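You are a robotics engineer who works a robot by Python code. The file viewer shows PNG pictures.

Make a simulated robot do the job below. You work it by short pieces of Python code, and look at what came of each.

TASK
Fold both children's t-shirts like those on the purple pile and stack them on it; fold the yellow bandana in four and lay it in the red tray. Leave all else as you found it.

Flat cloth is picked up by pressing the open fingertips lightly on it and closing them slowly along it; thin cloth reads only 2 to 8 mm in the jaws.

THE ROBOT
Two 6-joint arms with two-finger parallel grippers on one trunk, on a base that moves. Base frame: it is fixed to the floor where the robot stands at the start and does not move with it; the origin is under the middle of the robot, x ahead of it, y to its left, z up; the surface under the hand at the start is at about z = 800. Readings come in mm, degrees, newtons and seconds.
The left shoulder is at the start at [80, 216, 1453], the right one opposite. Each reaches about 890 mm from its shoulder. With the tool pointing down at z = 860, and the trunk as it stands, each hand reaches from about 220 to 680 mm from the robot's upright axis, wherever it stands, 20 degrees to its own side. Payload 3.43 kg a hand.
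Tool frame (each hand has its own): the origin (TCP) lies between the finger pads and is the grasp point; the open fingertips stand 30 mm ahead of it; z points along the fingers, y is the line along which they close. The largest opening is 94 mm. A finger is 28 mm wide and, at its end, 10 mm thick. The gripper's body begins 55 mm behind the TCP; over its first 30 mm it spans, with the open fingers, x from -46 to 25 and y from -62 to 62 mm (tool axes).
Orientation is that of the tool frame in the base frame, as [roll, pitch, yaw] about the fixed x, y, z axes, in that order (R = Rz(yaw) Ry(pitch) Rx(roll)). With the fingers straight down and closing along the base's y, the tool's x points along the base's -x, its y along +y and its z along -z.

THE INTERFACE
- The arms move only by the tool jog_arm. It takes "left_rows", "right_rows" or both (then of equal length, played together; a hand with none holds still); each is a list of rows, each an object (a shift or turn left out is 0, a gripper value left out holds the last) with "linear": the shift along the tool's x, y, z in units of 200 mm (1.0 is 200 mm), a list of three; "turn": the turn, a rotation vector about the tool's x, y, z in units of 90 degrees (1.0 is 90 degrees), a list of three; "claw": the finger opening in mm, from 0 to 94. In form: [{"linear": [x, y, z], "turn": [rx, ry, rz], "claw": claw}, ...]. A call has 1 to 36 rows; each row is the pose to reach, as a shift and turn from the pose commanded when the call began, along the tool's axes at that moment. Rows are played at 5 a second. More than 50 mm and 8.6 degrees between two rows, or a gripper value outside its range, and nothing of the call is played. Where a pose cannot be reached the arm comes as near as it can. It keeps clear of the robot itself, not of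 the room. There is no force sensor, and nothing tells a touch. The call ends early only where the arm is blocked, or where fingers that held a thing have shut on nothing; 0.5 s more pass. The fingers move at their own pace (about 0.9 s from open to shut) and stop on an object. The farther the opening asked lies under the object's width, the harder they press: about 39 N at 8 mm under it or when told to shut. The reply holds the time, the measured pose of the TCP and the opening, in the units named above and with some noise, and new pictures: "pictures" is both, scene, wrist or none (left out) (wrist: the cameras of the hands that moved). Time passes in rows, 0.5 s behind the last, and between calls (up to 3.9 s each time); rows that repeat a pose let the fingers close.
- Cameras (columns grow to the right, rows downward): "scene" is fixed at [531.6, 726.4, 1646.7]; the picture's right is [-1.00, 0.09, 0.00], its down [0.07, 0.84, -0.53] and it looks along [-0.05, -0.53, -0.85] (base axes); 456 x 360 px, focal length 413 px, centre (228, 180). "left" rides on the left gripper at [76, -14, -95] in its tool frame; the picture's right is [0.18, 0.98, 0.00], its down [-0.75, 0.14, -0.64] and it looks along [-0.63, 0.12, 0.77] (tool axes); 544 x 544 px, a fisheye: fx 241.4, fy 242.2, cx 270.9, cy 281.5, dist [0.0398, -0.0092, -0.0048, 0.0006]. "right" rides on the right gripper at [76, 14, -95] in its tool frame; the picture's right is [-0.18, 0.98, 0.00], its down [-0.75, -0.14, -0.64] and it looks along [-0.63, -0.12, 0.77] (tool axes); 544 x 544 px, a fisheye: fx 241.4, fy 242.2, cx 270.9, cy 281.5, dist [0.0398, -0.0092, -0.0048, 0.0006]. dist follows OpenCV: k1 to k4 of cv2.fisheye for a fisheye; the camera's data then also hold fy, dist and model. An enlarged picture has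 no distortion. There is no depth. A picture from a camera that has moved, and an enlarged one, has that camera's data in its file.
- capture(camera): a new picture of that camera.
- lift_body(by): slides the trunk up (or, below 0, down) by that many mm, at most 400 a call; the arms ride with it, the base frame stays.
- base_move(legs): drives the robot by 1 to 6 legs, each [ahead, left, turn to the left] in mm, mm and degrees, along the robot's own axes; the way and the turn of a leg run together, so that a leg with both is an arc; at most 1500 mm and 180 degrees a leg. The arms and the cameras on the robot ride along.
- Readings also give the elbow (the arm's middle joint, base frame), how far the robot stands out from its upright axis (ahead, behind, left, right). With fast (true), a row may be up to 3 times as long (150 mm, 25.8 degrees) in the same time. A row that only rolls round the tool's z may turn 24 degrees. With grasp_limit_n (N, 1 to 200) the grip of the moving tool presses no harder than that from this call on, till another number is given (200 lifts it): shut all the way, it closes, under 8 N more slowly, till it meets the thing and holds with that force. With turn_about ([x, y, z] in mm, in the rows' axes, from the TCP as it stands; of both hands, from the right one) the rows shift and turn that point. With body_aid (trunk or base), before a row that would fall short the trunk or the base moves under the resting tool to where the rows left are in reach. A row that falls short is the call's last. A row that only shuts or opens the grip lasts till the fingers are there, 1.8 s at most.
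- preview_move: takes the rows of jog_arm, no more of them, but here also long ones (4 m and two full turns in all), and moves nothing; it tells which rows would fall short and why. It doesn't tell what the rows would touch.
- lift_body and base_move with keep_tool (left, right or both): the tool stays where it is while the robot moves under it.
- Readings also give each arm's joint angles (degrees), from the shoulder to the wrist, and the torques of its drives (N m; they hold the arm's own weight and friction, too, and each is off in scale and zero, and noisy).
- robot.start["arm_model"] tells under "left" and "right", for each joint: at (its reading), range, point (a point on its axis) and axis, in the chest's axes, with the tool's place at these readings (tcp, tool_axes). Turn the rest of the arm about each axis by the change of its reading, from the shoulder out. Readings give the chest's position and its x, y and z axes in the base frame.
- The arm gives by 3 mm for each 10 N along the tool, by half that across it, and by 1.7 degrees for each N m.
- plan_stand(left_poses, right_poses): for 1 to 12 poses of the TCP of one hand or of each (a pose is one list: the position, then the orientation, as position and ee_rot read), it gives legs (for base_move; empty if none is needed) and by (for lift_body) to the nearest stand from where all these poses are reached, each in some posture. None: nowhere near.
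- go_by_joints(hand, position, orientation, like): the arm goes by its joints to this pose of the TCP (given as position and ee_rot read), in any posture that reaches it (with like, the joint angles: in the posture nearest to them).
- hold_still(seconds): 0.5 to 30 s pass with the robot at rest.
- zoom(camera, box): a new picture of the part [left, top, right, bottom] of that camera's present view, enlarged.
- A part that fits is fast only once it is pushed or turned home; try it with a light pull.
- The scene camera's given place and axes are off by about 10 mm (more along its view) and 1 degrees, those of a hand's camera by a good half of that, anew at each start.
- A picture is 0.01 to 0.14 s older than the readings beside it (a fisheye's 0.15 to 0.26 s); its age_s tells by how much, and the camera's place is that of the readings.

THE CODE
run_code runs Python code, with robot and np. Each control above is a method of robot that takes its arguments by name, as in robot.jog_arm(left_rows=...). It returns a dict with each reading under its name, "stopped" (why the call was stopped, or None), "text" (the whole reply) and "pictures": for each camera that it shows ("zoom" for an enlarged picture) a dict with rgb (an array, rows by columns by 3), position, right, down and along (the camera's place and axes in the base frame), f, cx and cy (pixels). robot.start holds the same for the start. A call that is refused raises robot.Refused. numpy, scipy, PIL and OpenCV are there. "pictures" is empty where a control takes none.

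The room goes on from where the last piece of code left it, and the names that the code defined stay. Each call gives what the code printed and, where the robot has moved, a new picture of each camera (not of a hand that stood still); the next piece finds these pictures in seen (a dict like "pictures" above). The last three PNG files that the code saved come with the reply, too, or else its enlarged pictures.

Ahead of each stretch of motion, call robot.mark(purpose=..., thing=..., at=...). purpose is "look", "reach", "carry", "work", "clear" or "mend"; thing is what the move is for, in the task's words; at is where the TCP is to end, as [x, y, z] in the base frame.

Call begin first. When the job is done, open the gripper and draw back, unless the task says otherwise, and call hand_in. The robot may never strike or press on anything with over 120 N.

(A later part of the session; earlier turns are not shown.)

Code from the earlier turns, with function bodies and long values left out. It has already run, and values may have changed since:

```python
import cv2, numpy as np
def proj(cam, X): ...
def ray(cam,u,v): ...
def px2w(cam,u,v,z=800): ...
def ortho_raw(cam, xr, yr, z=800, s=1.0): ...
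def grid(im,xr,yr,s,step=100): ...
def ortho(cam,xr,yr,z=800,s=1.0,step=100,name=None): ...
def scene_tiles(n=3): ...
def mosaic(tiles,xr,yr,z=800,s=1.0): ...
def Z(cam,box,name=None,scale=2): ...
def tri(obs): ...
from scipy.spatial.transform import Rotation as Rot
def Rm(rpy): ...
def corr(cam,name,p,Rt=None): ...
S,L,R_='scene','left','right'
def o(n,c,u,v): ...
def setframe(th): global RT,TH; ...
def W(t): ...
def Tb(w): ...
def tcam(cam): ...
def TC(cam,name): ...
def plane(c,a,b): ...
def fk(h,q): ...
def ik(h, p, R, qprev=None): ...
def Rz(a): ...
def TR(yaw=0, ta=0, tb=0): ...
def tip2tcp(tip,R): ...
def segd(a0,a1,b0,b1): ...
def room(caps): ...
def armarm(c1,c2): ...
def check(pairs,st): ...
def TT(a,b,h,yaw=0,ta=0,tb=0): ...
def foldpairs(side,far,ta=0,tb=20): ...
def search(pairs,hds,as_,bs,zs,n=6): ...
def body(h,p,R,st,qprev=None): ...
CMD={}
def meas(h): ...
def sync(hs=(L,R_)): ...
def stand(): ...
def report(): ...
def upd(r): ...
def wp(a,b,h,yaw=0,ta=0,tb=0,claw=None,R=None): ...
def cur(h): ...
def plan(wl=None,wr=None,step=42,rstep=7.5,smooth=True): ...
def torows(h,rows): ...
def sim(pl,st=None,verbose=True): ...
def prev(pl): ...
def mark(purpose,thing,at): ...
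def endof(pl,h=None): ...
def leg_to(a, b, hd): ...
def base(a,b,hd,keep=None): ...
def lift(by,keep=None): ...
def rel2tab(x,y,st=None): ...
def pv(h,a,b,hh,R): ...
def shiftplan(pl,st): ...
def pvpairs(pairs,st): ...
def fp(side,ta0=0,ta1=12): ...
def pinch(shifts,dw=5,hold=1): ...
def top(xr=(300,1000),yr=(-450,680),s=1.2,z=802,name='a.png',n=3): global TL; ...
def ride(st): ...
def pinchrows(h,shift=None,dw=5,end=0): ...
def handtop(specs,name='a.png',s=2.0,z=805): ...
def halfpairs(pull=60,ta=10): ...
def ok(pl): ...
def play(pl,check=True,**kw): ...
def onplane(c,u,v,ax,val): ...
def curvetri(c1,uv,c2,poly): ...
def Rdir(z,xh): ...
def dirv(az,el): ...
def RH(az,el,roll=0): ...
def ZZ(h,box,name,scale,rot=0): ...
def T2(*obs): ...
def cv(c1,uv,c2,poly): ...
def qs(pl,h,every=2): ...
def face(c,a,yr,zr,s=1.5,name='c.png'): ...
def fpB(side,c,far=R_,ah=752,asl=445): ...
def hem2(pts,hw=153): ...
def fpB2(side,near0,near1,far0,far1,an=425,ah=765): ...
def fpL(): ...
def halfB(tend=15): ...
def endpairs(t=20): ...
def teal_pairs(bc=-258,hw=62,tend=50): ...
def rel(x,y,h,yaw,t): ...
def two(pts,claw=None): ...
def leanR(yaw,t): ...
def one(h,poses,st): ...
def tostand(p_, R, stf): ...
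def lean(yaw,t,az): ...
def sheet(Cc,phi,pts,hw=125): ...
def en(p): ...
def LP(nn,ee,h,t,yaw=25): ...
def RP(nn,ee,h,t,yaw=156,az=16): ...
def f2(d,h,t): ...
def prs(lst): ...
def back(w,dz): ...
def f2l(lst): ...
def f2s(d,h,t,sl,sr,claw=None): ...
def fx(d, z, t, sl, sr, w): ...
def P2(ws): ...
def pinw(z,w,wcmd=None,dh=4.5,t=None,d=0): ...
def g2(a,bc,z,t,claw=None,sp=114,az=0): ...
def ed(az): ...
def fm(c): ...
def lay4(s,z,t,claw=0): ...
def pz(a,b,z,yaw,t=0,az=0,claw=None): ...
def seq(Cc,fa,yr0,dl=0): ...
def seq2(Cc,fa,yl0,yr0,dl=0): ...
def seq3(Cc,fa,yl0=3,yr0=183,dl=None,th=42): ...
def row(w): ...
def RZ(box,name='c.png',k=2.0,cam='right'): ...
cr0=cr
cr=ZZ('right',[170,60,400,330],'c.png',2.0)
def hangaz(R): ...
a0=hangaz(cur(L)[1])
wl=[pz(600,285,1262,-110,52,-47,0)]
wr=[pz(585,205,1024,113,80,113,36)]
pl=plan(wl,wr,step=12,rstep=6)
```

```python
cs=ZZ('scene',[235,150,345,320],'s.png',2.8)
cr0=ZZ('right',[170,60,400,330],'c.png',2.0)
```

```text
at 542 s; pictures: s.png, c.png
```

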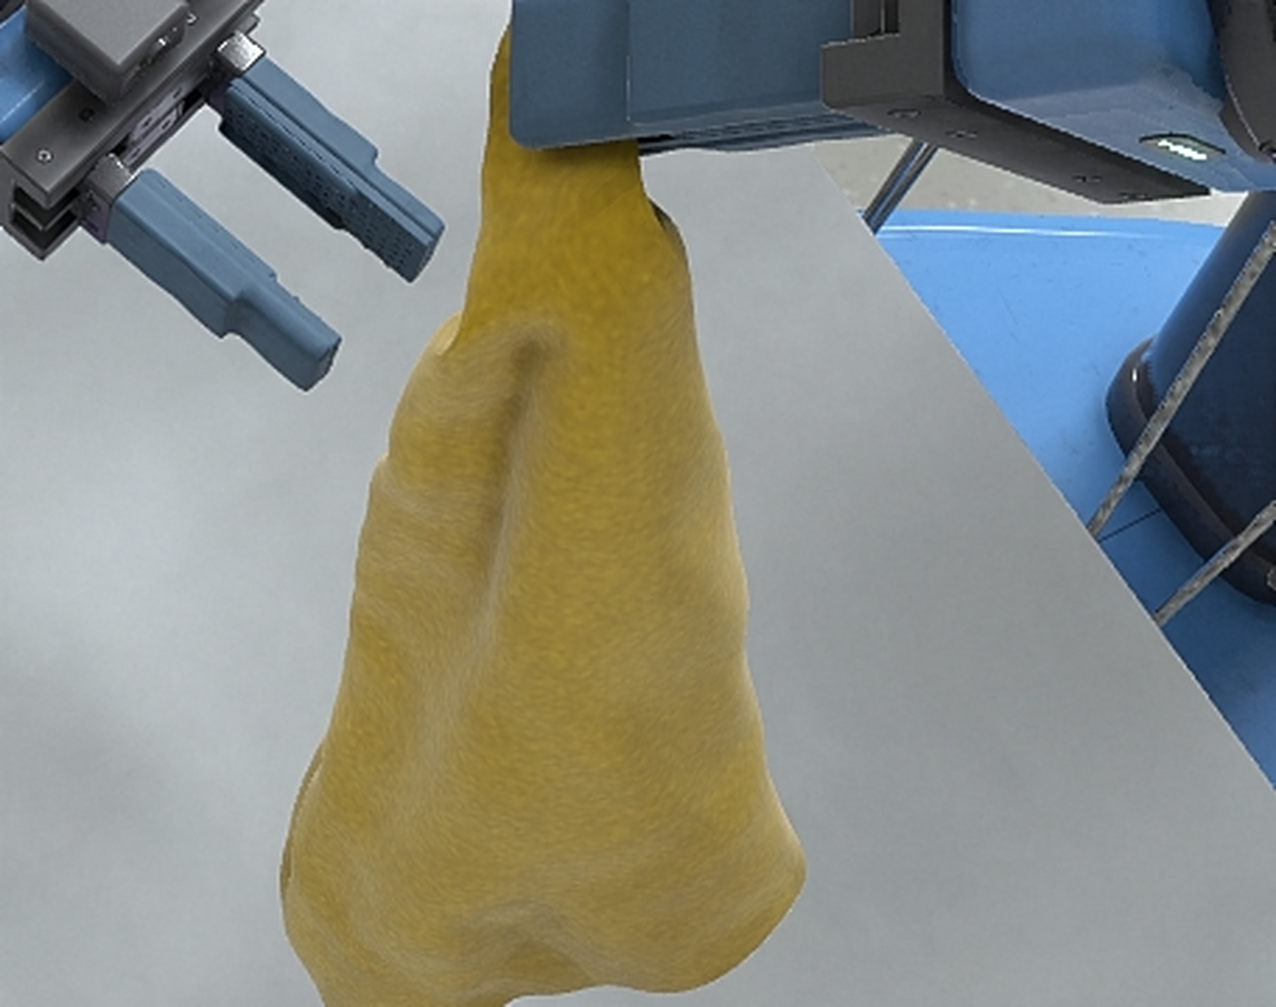

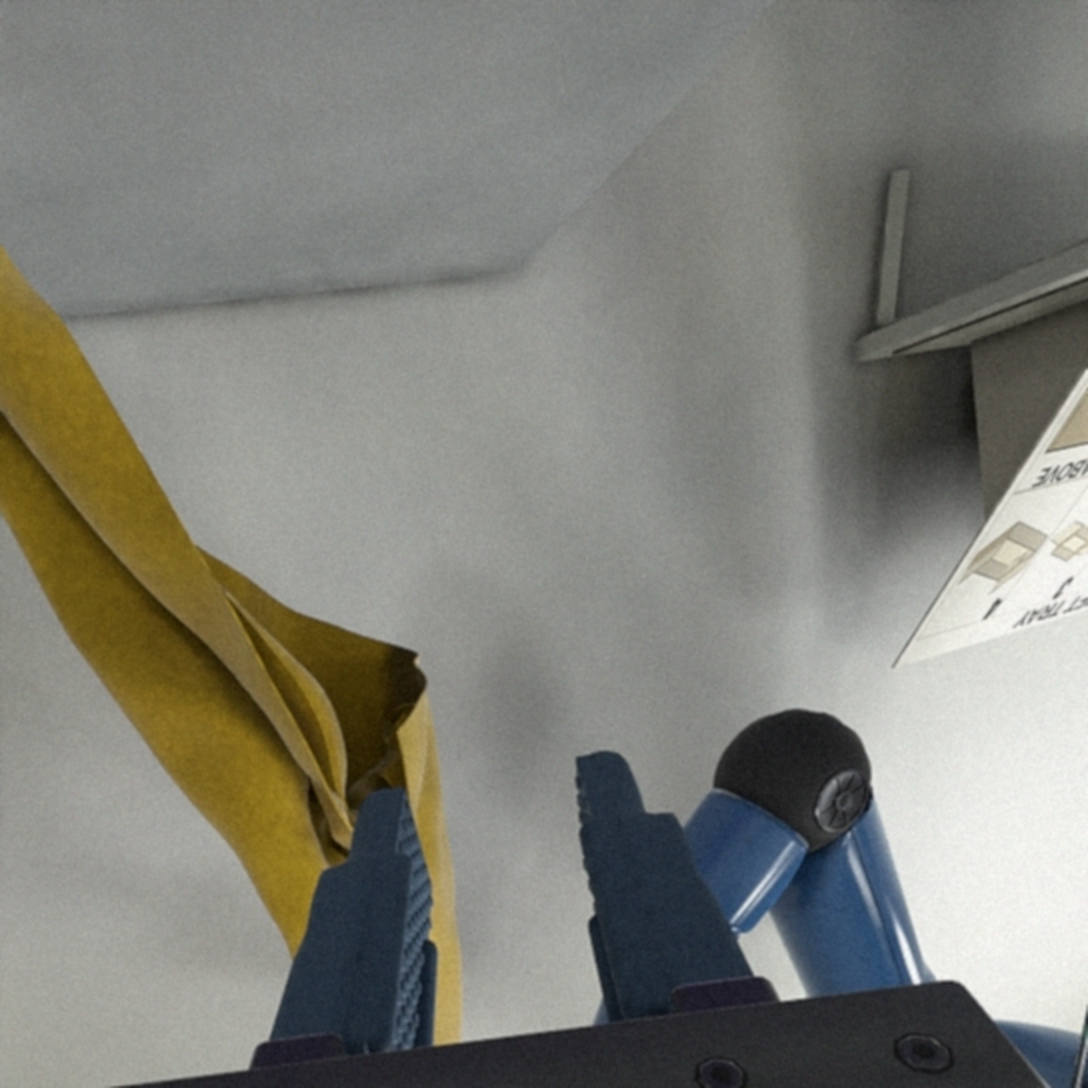

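```python
k=cr0['k']; print([onplane(cr0,397/k,733/k,1,b).tolist() for b in(280,300,320,340)])
wr=[pz(570,252,1040,108,80,108,30)]
pl=plan(None,wr,step=14,rstep=5); sim(pl); print(ok(pl))
play(pl); report()
cr=ZZ('right',[170,60,400,330],'c.png',2.0)
```

```text
[[586.0, 280.0, 1012.0], [581.0, 300.0, 1016.0], [577.0, 320.0, 1020.0], [572.0, 340.0, 1024.0]]
4 rows {'reach': (6.9, 'left', 3, 'j6'), 'room': (84, 'right', 0, 'shelf/3'), 'arms': (191, 3), 'dq': (4.7, 'right', 1)}
True
t 543.1 stand [7.6600e+01 1.9280e+02 1.0000e-01 1.4782e+03] stopped None
  left tip [ 599.3  283.4 1262.2] err [-0.7 -1.7  0.2] ang 0.2 open 3.6 q [2.0, 17.0, 0.0, 136.0, 38.0, -108.0, -84.0] tq [-1.56, 15.75, -1.26, 3.75, 0.28, 1.45, -0.14]
  right tip [ 569.3  250.9 1041. ] err [-0.7 -1.1  1. ] ang 0.1 open 30.0 q [-6.0, 23.0, 0.0, 59.0, 78.0, -100.0, -100.0] tq [-0.02, 15.92, -0.16, 8.2, 1.0, -0.44, 0.15]
at 543 s; pictures: scene, right, c.png
```

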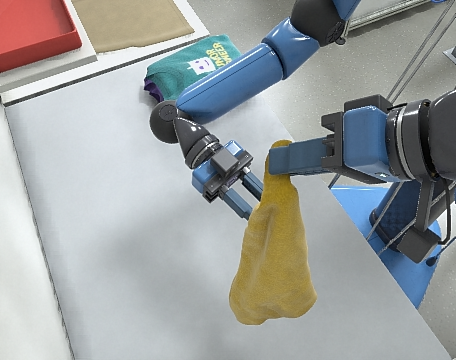

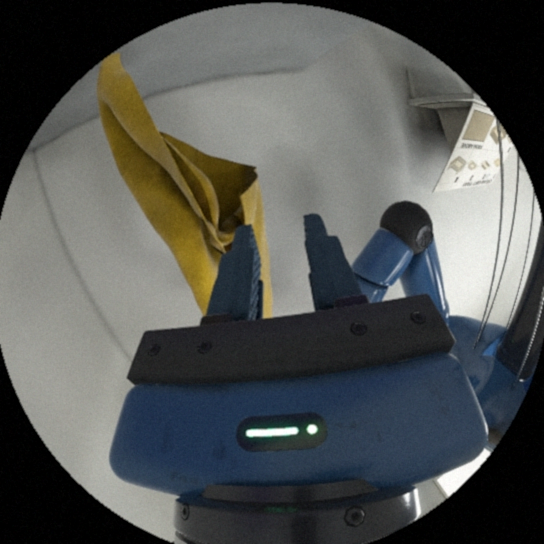

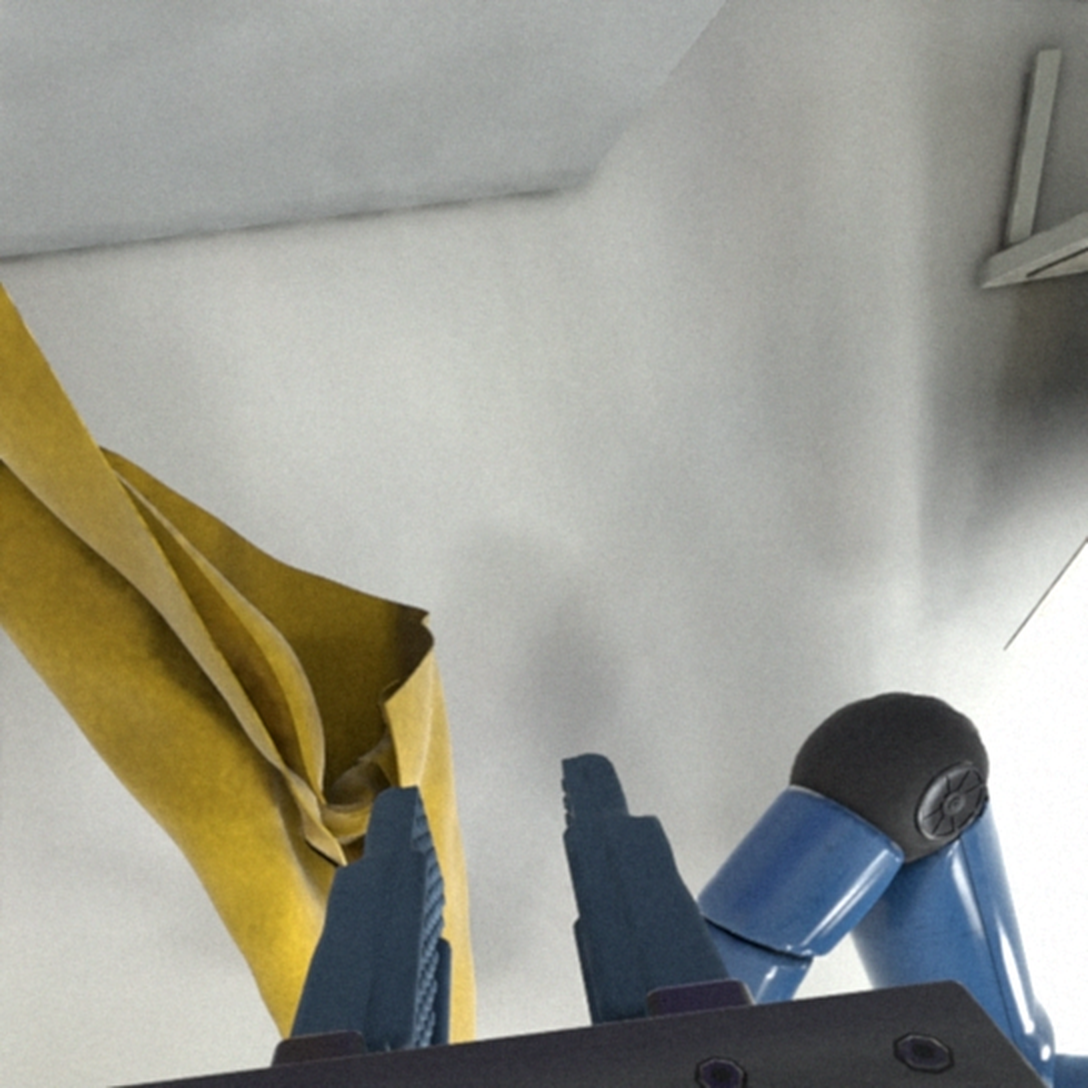

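```python
print('corner',T2((cr0,397,733),(cr,385,703)))
print('ridge',T2((cr0,417,653),(cr,430,613)))
print('le',T2((cr0,426,687),(cr,434,645)))
print('body x',T2((cr0,197,546),(cr,100,447)))
print('body y',T2((cr0,225,590),(cr,120,476)))
print('body z',T2((cr0,345,812),(cr,324,805)))
k=cr['k']; print([onplane(cr,385/k,703/k,1,b).tolist() for b in(280,300,320,340)], cr['position'],cr0['position'])
cl=ZZ('left',[70,10,300,220],'b.png',1.8)
cs=ZZ('scene',[220,170,335,335],'s.png',2.6)
```

```text
corner (array([ 584.5,  285.6, 1013.1]), array([0.3, 0.3]))
ridge (array([552.7, 356.5, 998.2]), array([0.3, 0.3]))
le (array([ 563.5,  313.2, 1005.2]), array([0.6, 0.6]))
body x (array([627.1, 284.2, 954. ]), array([0.6, 0.6]))
body y (array([623.8, 259.1, 964.5]), array([1.2, 1.2]))
body z (array([ 606.2,  301.1, 1038. ]), array([0.2, 0.2]))
[[585.0, 280.0, 1012.0], [582.0, 300.0, 1015.0], [580.0, 320.0, 1018.0], [577.0, 340.0, 1021.0]] [607.07434693 112.93426666 987.74352756] [633.90908304  69.02962456 971.06673144]
at 543 s; pictures: b.png, s.png
```

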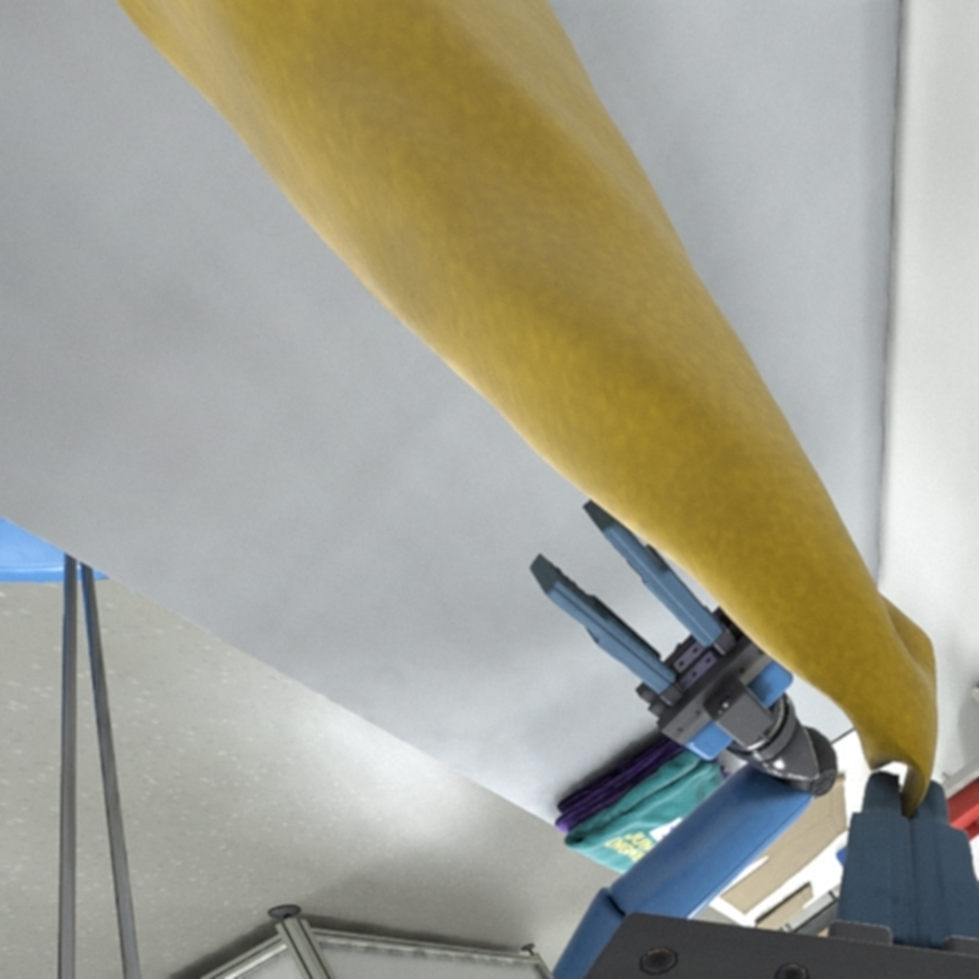

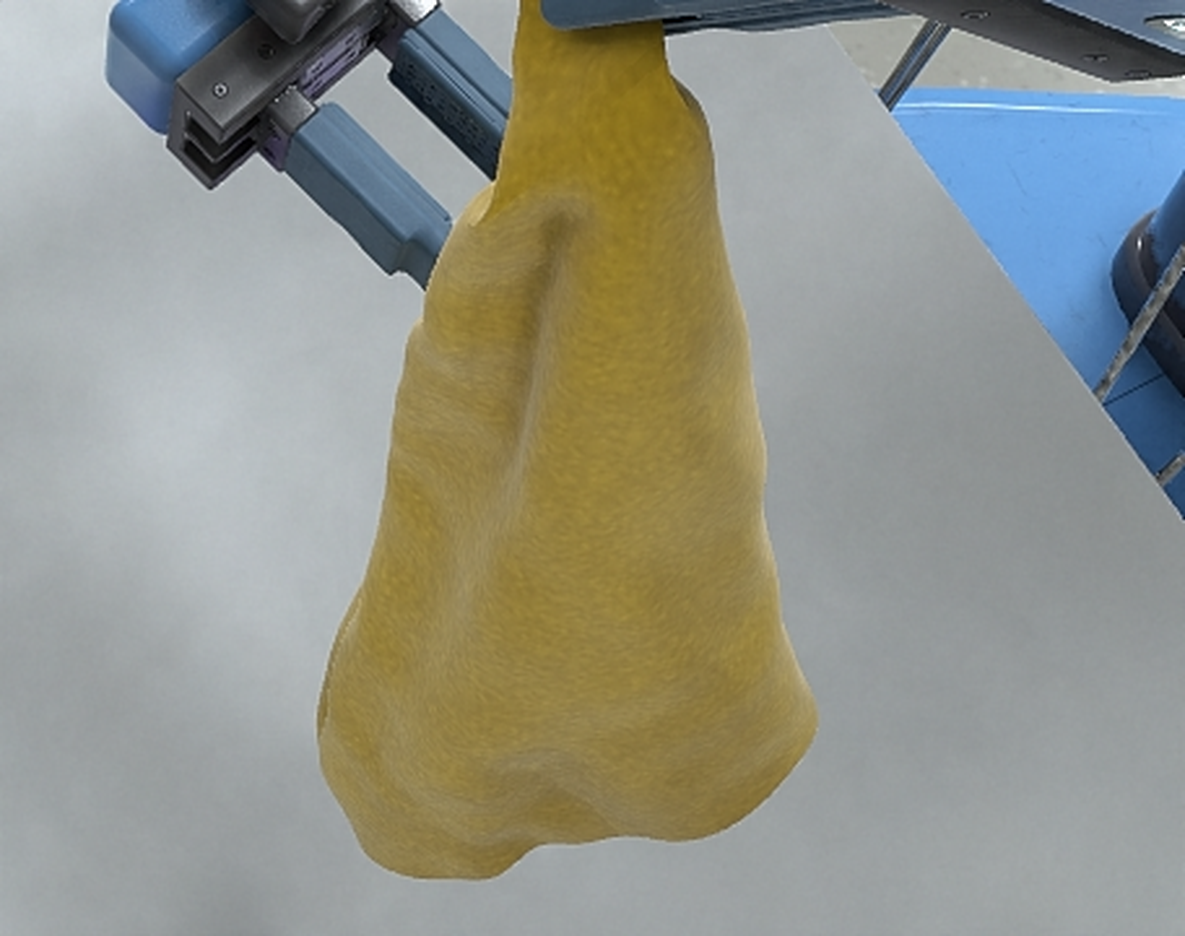

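```python
u=ed(112); p=np.array([584,288.])-24*u+2*ed(202)
wr=[pz(*p,1024,112,80,112,26)]
pl=plan(None,wr,step=12,rstep=5); sim(pl); print(ok(pl))
play(pl); report()
cr2=ZZ('right',[190,130,370,310],'c.png',2.0)
```

```text
3 rows {'reach': (6.9, 'left', 0, 'j6'), 'room': (115, 'right', 0, 'shelf/3'), 'arms': (194, 0), 'dq': (9.2, 'right', 2)}
True
t 544.2 stand [7.7000e+01 1.9280e+02 1.0000e-01 1.4782e+03] stopped None
  left tip [ 599.6  283.3 1262. ] err [-0.4 -1.7  0. ] ang 0.2 open 3.6 q [2.0, 17.0, 0.0, 136.0, 38.0, -108.0, -84.0] tq [-1.2, 16.54, -0.95, 3.97, 0.33, 1.41, -0.18]
  right tip [ 590.8  263.3 1024.3] err [-0.3 -1.6  0.2] ang 0.3 open 27.1 q [-8.0, 35.0, 0.0, 37.0, 76.0, -100.0, -111.0] tq [-1.18, 17.38, -0.37, 7.61, 0.85, -0.57, 0.2]
at 545 s; pictures: scene, right, c.png
```

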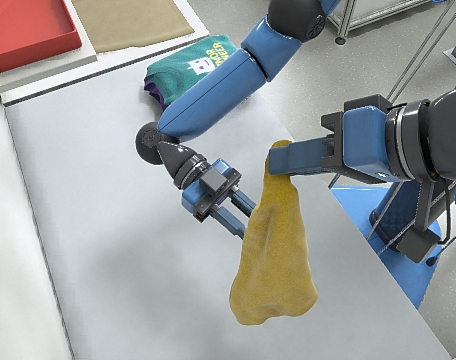

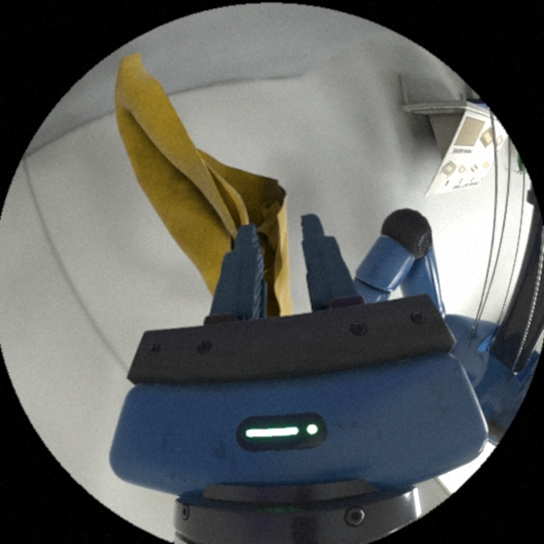

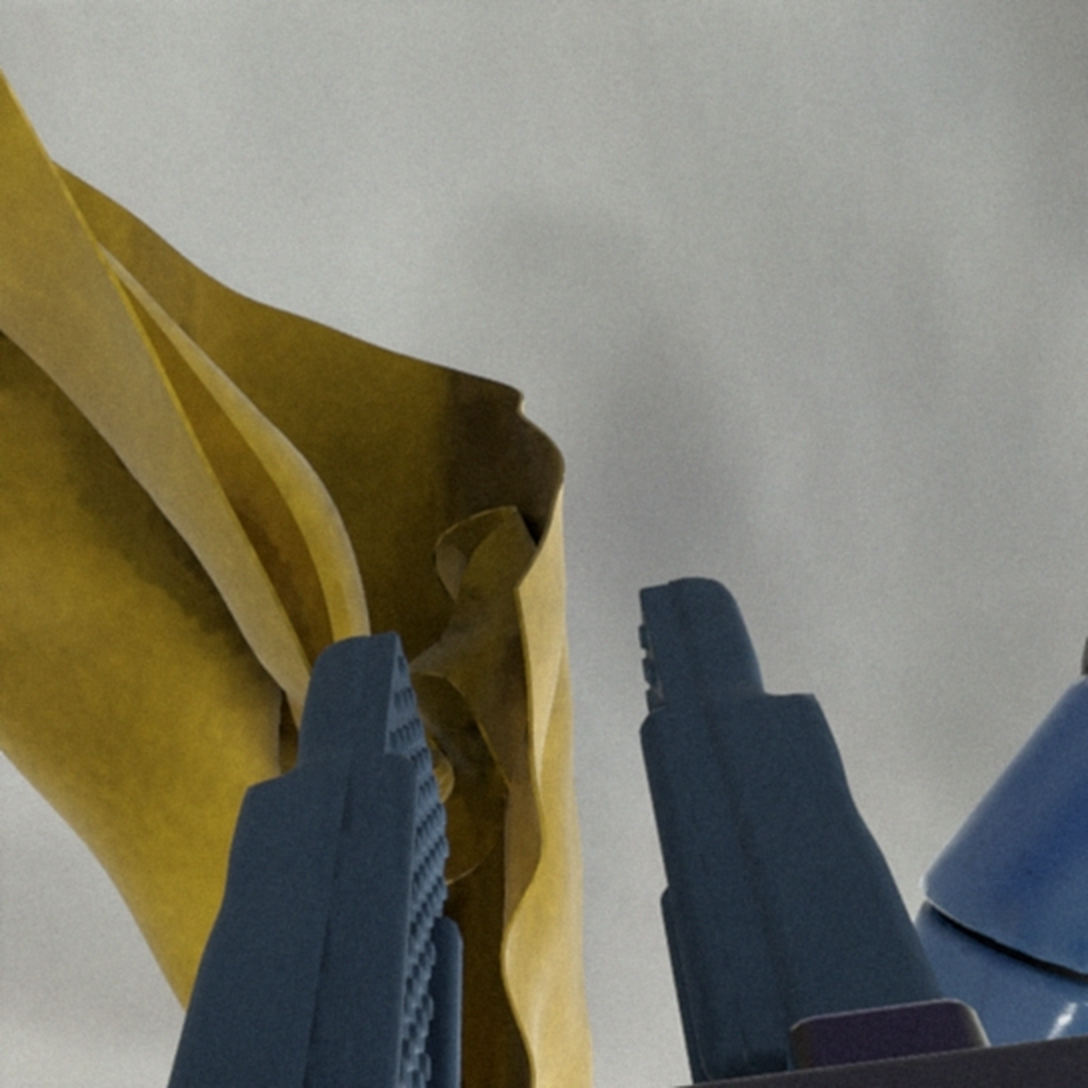

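```python
P0=T2((cr0,397,733),(cr,385,703),(cr2,518,590)); print('corner',P0)
tip,R,w=cur(R_); loc=lambda p:(R.T@(np.array(p)-tip)).round(1)
print('corner in tool',loc(P0[0]))
for nm,x in dict(ridge=T2((cr,430,613),(cr2,522,392)),le=T2((cr,434,645),(cr2,565,470)),curl=T2((cr,380,705),(cr2,435,555)),band=T2((cr,330,783),(cr2,412,668)),bx=T2((cr,100,447),(cr2,52,162))).items(): print(nm,x,loc(x[0]))
for uv in[(525,680),(532,780),(503,960)]: x=cv(cr2,uv,cr,[(385,703),(392,740),(400,785),(420,850),(445,930),(450,1040)]); print('edge',x,loc(x[0]))
```

```text
corner (array([ 585.4,  280. , 1012.1]), array([0.5, 0.3, 0.2]))
corner in tool [ 8.9 -0.3 17.9]
ridge (array([554.1, 350.1, 997.7]), array([0.5, 0.5])) [ 9.8  2.5 95.9]
le (array([ 563.7,  310.9, 1004.7]), array([0.2, 0.2])) [ 9.8  8.2 55.4]
curl (array([ 578.2,  342.6, 1020.3]), array([1.2, 1.2])) [ -9.7 -17.1  76.3]
band (array([ 601.8,  283.2, 1023.7]), array([4.5, 4.5])) [ -1.9 -16.7  12.7]
bx (array([626.8, 274.8, 957.2]), array([1., 1.])) [ 66.5 -36.7   7.4]
edge (array([ 585.5,  282.2, 1024.8]), np.float64(0.1)) [-3.9 -1.2 17.6]
edge (array([ 584.7,  289.2, 1042.6]), np.float64(0.1)) [-22.6  -3.1  21.2]
edge (array([ 568.5,  385.7, 1131. ]), np.float64(0.1)) [-126.3  -24.2  100. ]
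at 545 s; pictures: none, as the robot has not moved
```

```python
tip,R,w=cur(R_)
wr=[(tip+R@np.array([-3,2,10.]),R,21),(tip+R@np.array([-3,3,51.]),R,21)]
pl=plan(None,wr,step=[10,11]); sim(pl); print(ok(pl))
play(pl)
cr2=ZZ('right',[190,130,370,310],'b.png',1.5)
pl={R_:[(CMD[R_][0],CMD[R_][1],0.)]*2}
play(pl); report()
cr3=ZZ('right',[190,130,370,310],'c.png',1.5)
```

```text
6 rows {'reach': (6.9, 'left', 0, 'j6'), 'room': (126, 'right', 0, 'shelf/3'), 'arms': (184, 5), 'dq': (1.4, 'right', 1)}
True
t 548.0 stand [7.6800e+01 1.9270e+02 1.0000e-01 1.4782e+03] stopped None
  left tip [ 599.4  283.2 1262.2] err [-0.7 -1.8  0.2] ang 0.2 open 3.6 q [2.0, 17.0, 0.0, 136.0, 38.0, -108.0, -84.0] tq [-1.55, 16.03, -1.12, 3.89, 0.31, 1.48, -0.2]
  right tip [ 568.9  309.8 1018.6] err [-0.4 -1.1  0.5] ang 0.2 open 5.0 q [-13.0, 31.0, 0.0, 42.0, 78.0, -95.0, -109.0] tq [-0.51, 16.72, -0.02, 7.88, 0.92, -0.54, 0.17]
at 549 s; pictures: scene, right, b.png, c.png
```

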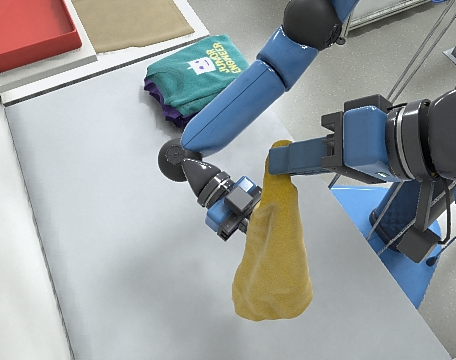

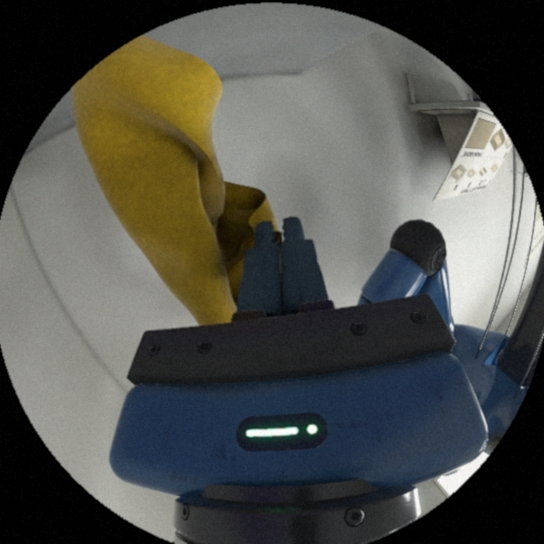

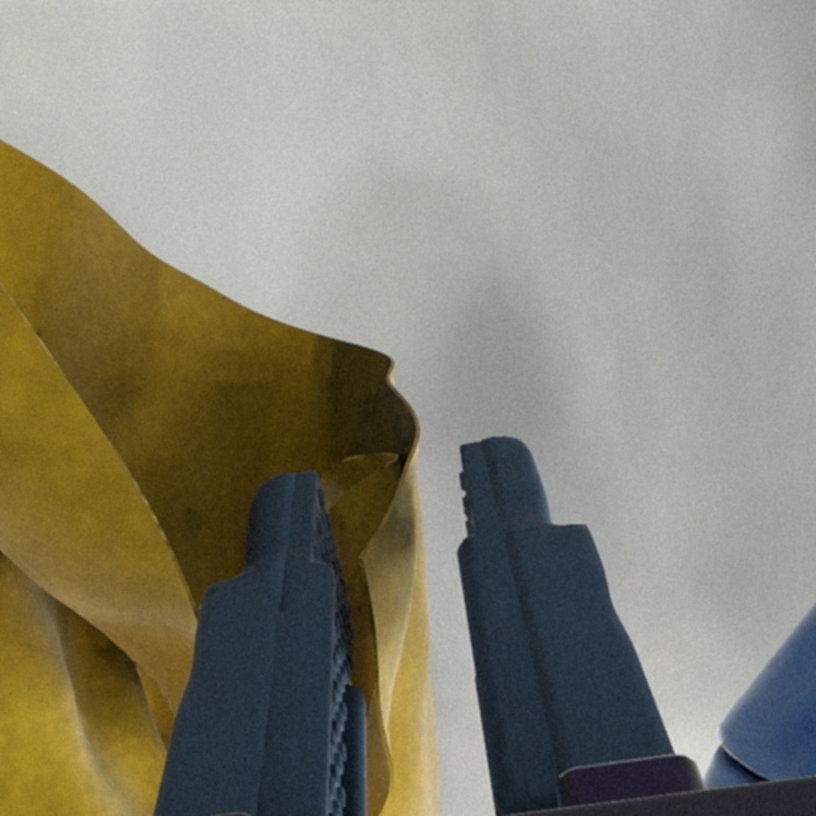

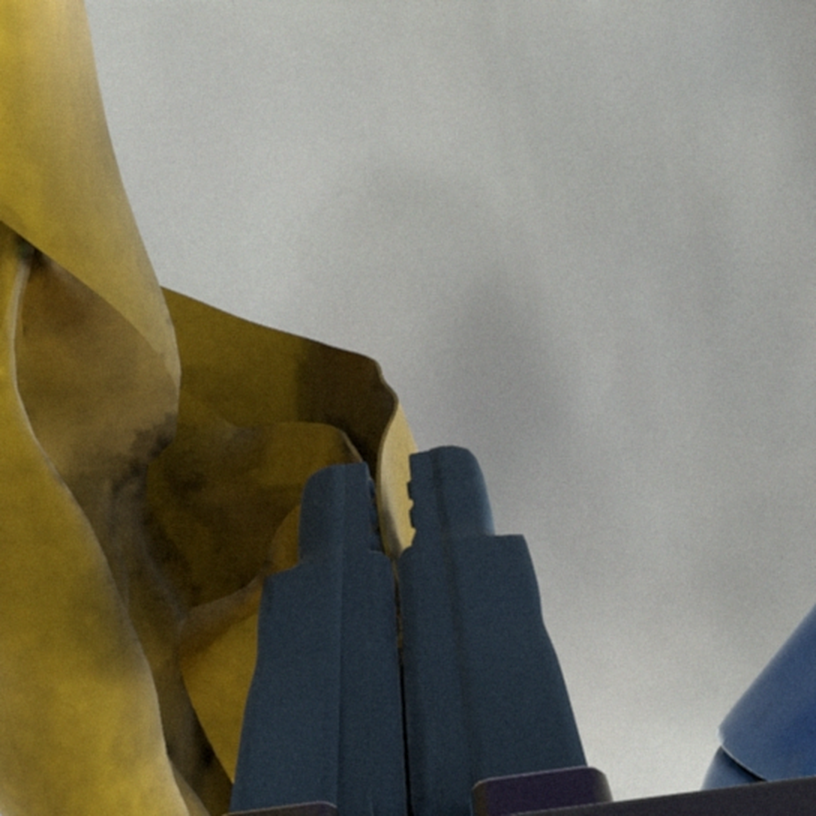

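```python
wr=[pz(575,270,1020,108,78,104,0),pz(568,215,1035,100,72,85,0),pz(558,130,1090,90,58,45,0),pz(550,78,1170,85,45,10,0)]
wl=[pz(602,285,1260,-95,52,-43,0),pz(606,290,1253,-65,52,-35,0),pz(616,305,1222,-12,49,-20,0),pz(630,315,1175,35,44,-10,0)]
pl=plan(wl,wr,step=[16,22,26,26],rstep=8.4); sim(pl)
print([round(np.linalg.norm(a[0]+30*a[1][:,2]-b[0]-30*b[1][:,2])) for a,b in zip(pl[L],pl[R_])])
mark('mend','yellow bandana',endof(pl,R_))
play(pl); report()
```

```text
19 rows {'reach': (2.2, 'right', 18, 'j4'), 'room': (129, 'right', 3, 'shelf/3'), 'arms': (147, 18), 'dq': (8.7, 'right', 3)}
[245, 243, 242, 240, 238, 236, 234, 231, 229, 227, 226, 226, 227, 228, 230, 233, 238, 243, 250]
t 555.2 stand [7.7400e+01 1.9290e+02 1.0000e-01 1.4782e+03] stopped None
  left tip [ 630.8  313.7 1175.3] err [ 0.8 -1.1  0.2] ang 0.3 open 3.6 q [-12.0, 8.0, 0.0, 132.0, -1.0, -96.0, 46.0] tq [-1.59, 13.45, -1.09, 4.67, 0.04, 1.43, -0.15]
  right tip [ 549.9   76.  1170.2] err [-0.  -1.9  0.2] ang 0.2 open 5.0 q [-17.0, -4.0, 0.0, 145.0, -5.0, -96.0, -70.0] tq [-0.03, 6.15, -0.2, 7.77, 0.23, 1.11, 0.11]
at 556 s; pictures: scene, right, left
```

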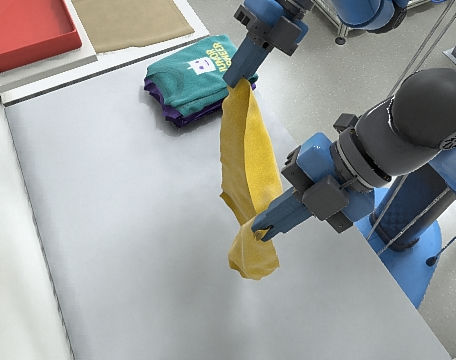

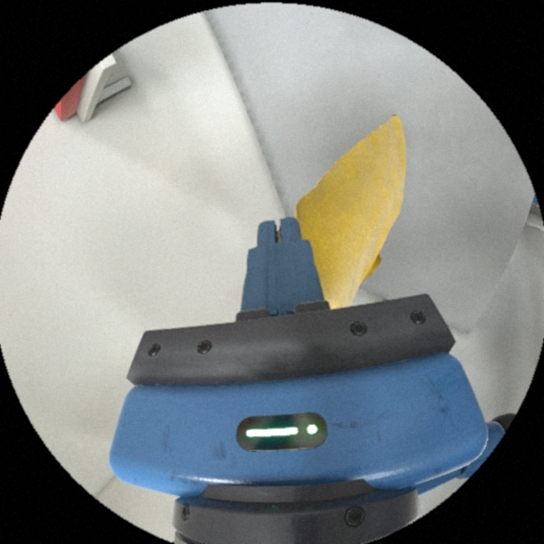

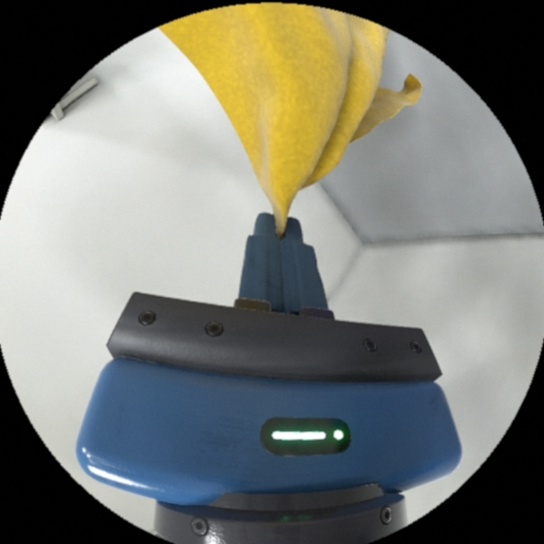

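```python
cs=ZZ('scene',[170,60,330,295],'s.png',3.0)
cr=ZZ('right',[240,90,430,330],'c.png',1.8)
cl=ZZ('left',[170,0,440,250],'b.png',1.8)
```

```text
at 557 s; pictures: s.png, c.png, b.png
```

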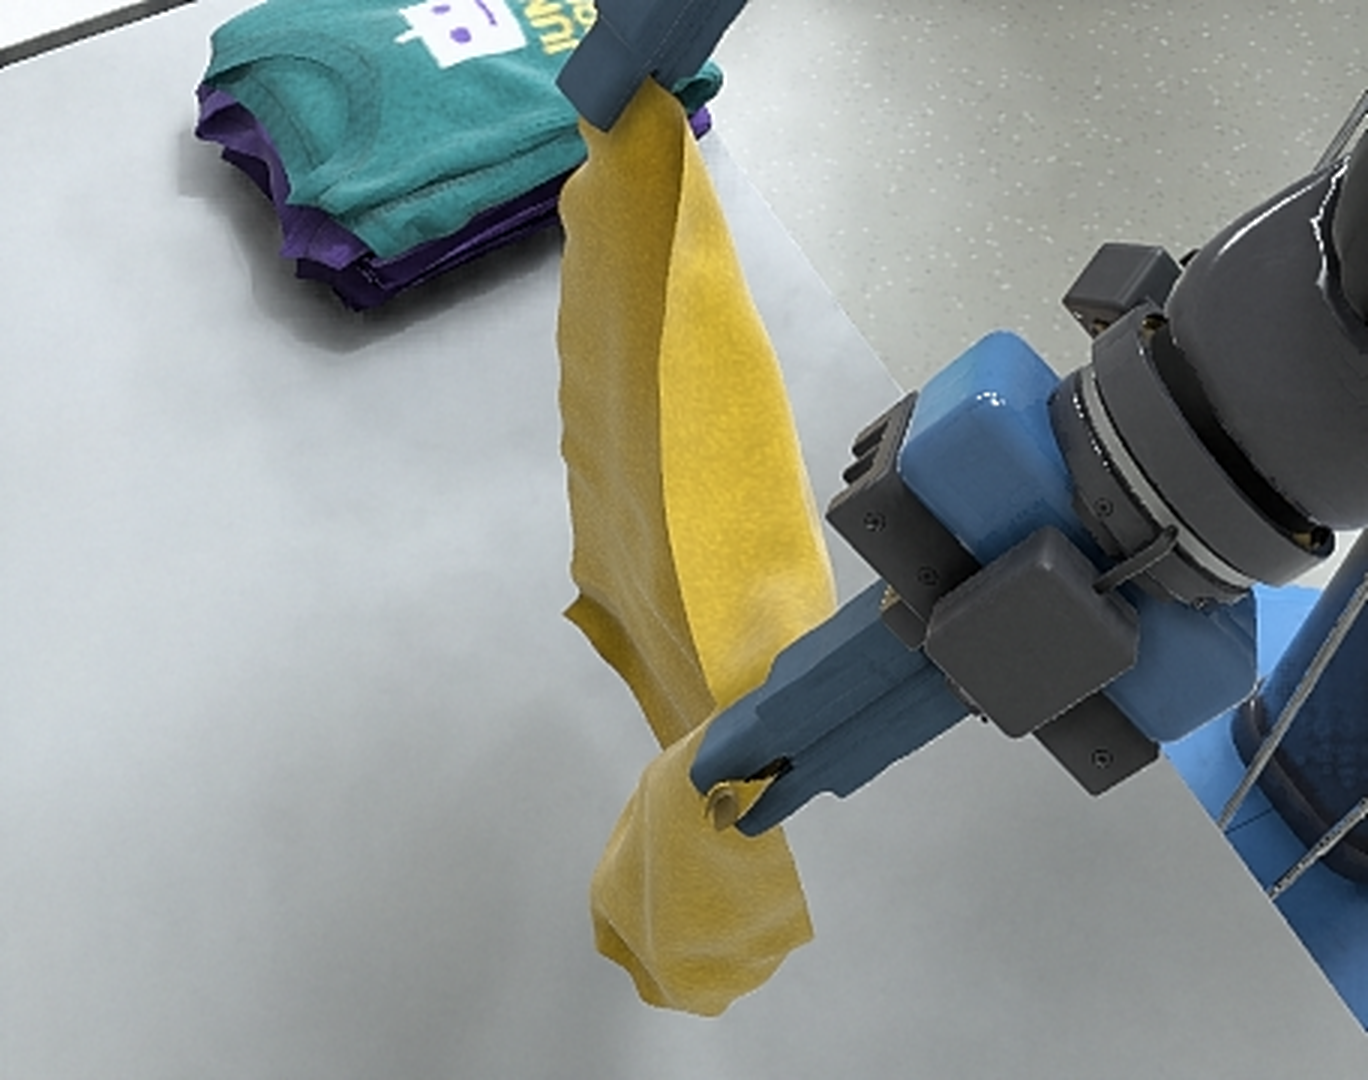

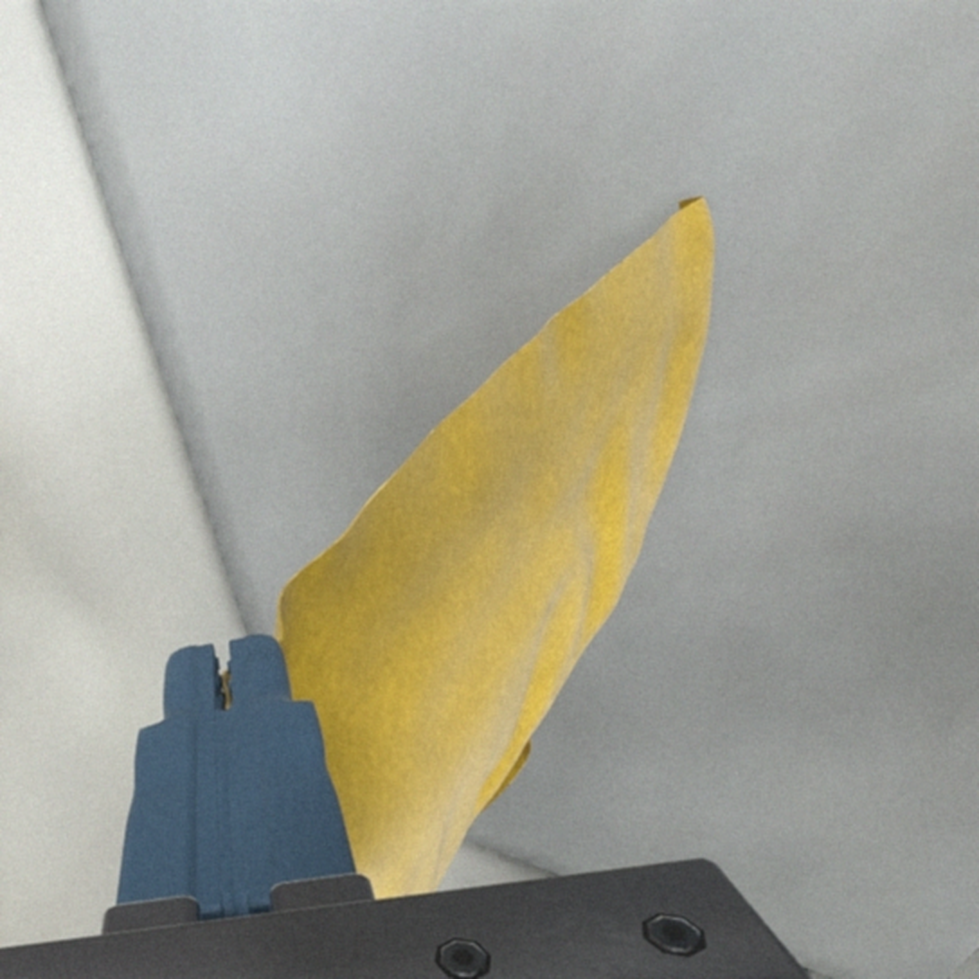

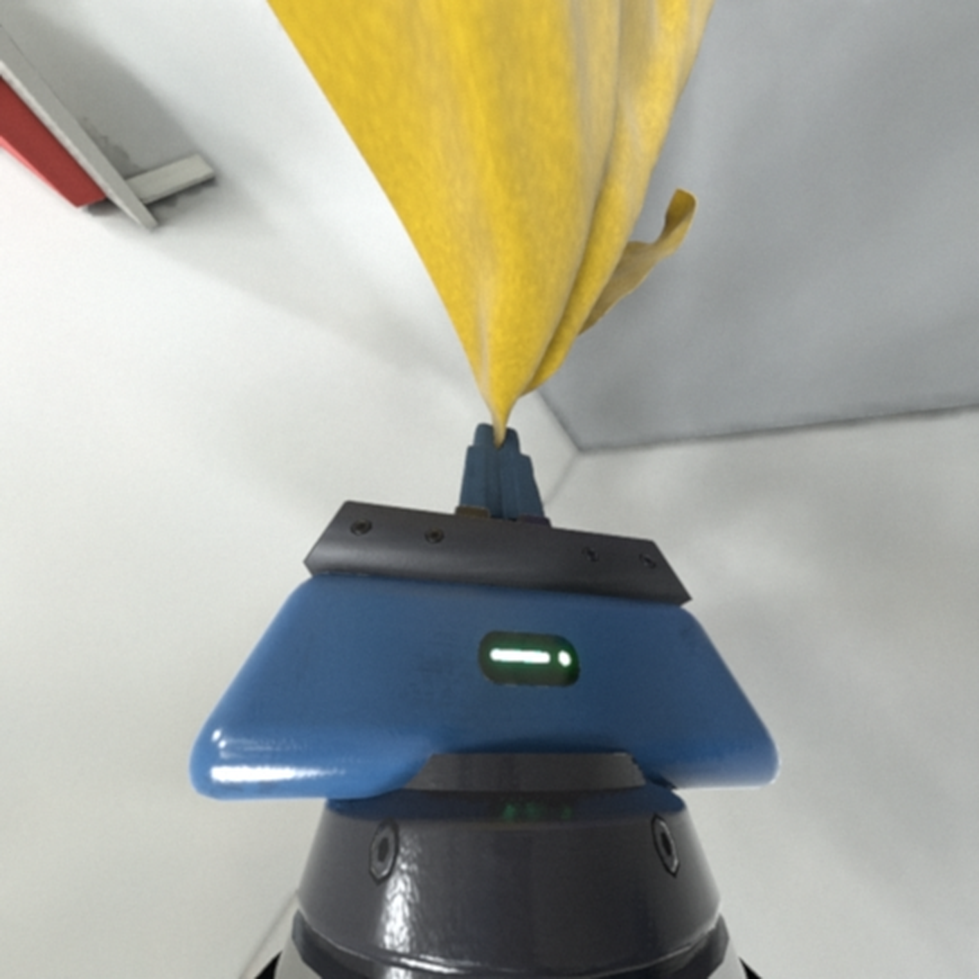

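```python
pol=[(655,80),(686,115),(680,200),(660,370),(668,530),(690,630),(715,705),(740,760)]
pts=[]
for uv in[(480,385),(440,305),(400,225),(350,135),(310,65),(272,3)]:
    x=cv(cl,uv,cs,pol); print(uv,x); pts.append(x[0])
print('BR corner',T2((cs,565,613),(cr,682,205)),T2((cs,580,597),(cr,702,197)))
for a in[(812,937),(715,1016),(645,1002),(598,950)]: print(a,T2((cs,*a),(cl,678,190)),T2((cs,*a),(cl,695,200)))
for uv in[(283,590),(345,535),(435,428),(555,317)]: print('R side',cv(cr,uv,cs,[(582,120),(585,160),(562,190),(558,330),(563,450),(572,570),(580,597)]))
```

```text
(480, 385) (array([ 618.5,  282. , 1162. ]), np.float64(0.1))
(440, 305) (array([ 608.3,  244.7, 1158.7]), np.float64(0.1))
(400, 225) (array([ 599.3,  219.9, 1158. ]), np.float64(0.3))
(350, 135) (array([ 590.2,  200.8, 1161.2]), np.float64(0.4))
(310, 65) (array([ 585.4,  190.4, 1162.8]), np.float64(0.2))
(272, 3) (array([ 582.1,  183.3, 1164.4]), np.float64(0.2))
BR corner (array([570.9,  81.1, 851.4]), array([2.7, 2.7])) (array([562.3,  78.9, 856.6]), array([3.1, 3.1]))
(812, 937) (array([579.4, 294.6, 961. ]), array([10., 10.])) (array([576.4, 300.7, 960.4]), array([3.3, 3.3]))
(715, 1016) (array([606.5, 291.7, 881.5]), array([2.3, 2.3])) (array([602.4, 299.8, 884.8]), array([6.3, 6.3]))
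(645, 1002) (array([619.1, 281.2, 866. ]), array([11.4, 11.4])) (array([614.5, 290.3, 875.5]), array([20.3, 20.3]))
(598, 950) (array([621.8, 270.2, 889. ]), array([24.8, 24.8])) (array([617. , 279.5, 903.2]), array([33., 33.]))
R side (array([ 547.3,   59.6, 1149.1]), np.float64(0.2))
R side (array([ 545.6,   58.8, 1128.7]), np.float64(0.0))
R side (array([ 560.3,   65.7, 1065.7]), np.float64(0.1))
R side (array([560.8,  66.9, 993.3]), np.float64(0.1))
at 557 s; pictures: none, as the robot has not moved
```

```python
wr=[pz(585,105,1225,92,49,15,0),pz(620,135,1275,100,52,20,0),pz(620,135,1275,100,52,20,0),pz(620,135,1275,100,52,20,0)]
wl=[pz(630,305,1140,25,42,-25,0),pz(615,225,1060,5,45,-45,0),pz(615,226,1060,5,45,-45,50),pz(560,320,1040,-50,66,-60,50)]
pl=plan(wl,wr,step=[26,26,0.3,26],rstep=8.4); sim(pl)
print([round(np.linalg.norm(a[0]+30*a[1][:,2]-b[0]-30*b[1][:,2])) for a,b in zip(pl[L],pl[R_])],[round(a[2]) for a in pl[L]]); print(ok(pl))
```

```text
19 rows {'reach': (2.4, 'right', 0, 'j4'), 'room': (104, 'left', 18, 'left wall/3'), 'arms': (126, 5), 'dq': (13.3, 'left', 16)}
[237, 227, 222, 217, 215, 220, 229, 233, 233, 233, 233, 234, 235, 240, 247, 258, 271, 287, 305] [0, 0, 0, 0, 0, 0, 0, 0, 12, 25, 38, 50, 50, 50, 50, 50, 50, 50, 50]
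True
at 557 s; pictures: scene
```

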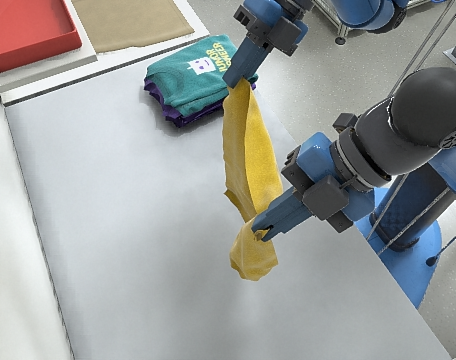

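```python
mark('mend','yellow bandana',endof(pl,L))
play(pl); report()
```

```text
t 562.6 stand [7.6700e+01 1.9250e+02 1.0000e-01 1.4782e+03] stopped None
  left tip [ 559.6  318.6 1040.6] err [-0.4 -1.4  0.6] ang 0.3 open 49.6 q [18.0, -7.0, 0.0, 108.0, 64.0, -84.0, -66.0] tq [-2.23, 8.61, -1.11, 5.4, 0.82, 0.65, -0.08]
  right tip [ 619.8  132.2 1274.9] err [-0.2 -2.8 -0.1] ang 0.0 open 1.7 q [-18.0, 17.0, 0.0, 139.0, 2.0, -104.0, -81.0] tq [-0.84, 12.17, 0.1, 6.27, 0.24, 1.25, 0.11]
at 563 s; pictures: scene, right, left
```

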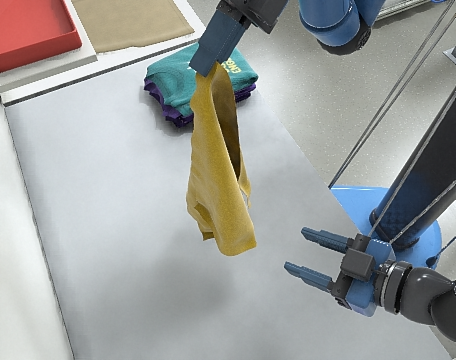

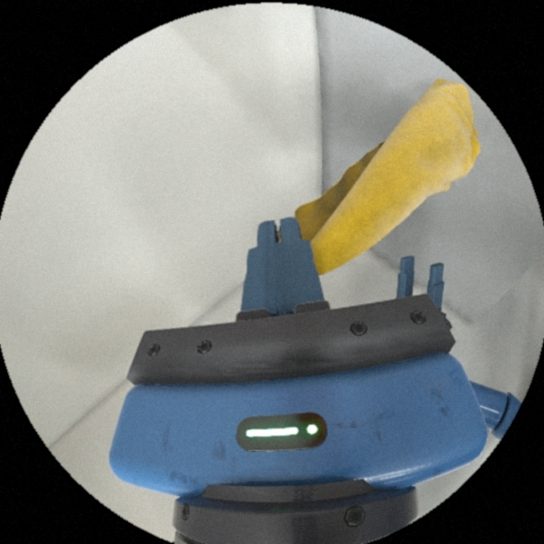

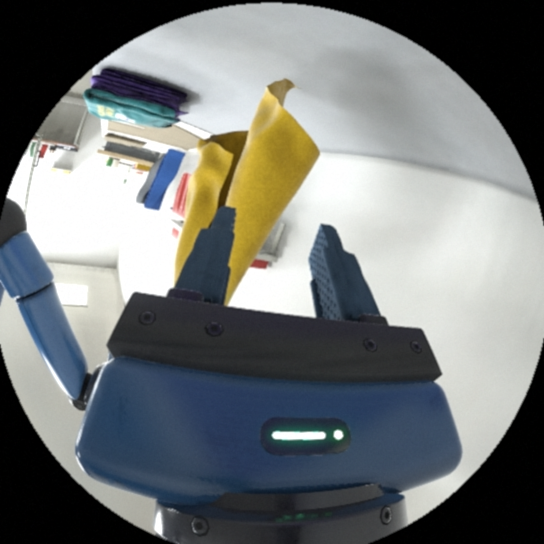

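```python
cs=ZZ('scene',[150,60,330,295],'s.png',3.0)
cl=ZZ('left',[120,20,440,340],'b.png',2.0)
```

```text
at 564 s; pictures: s.png, b.png
```

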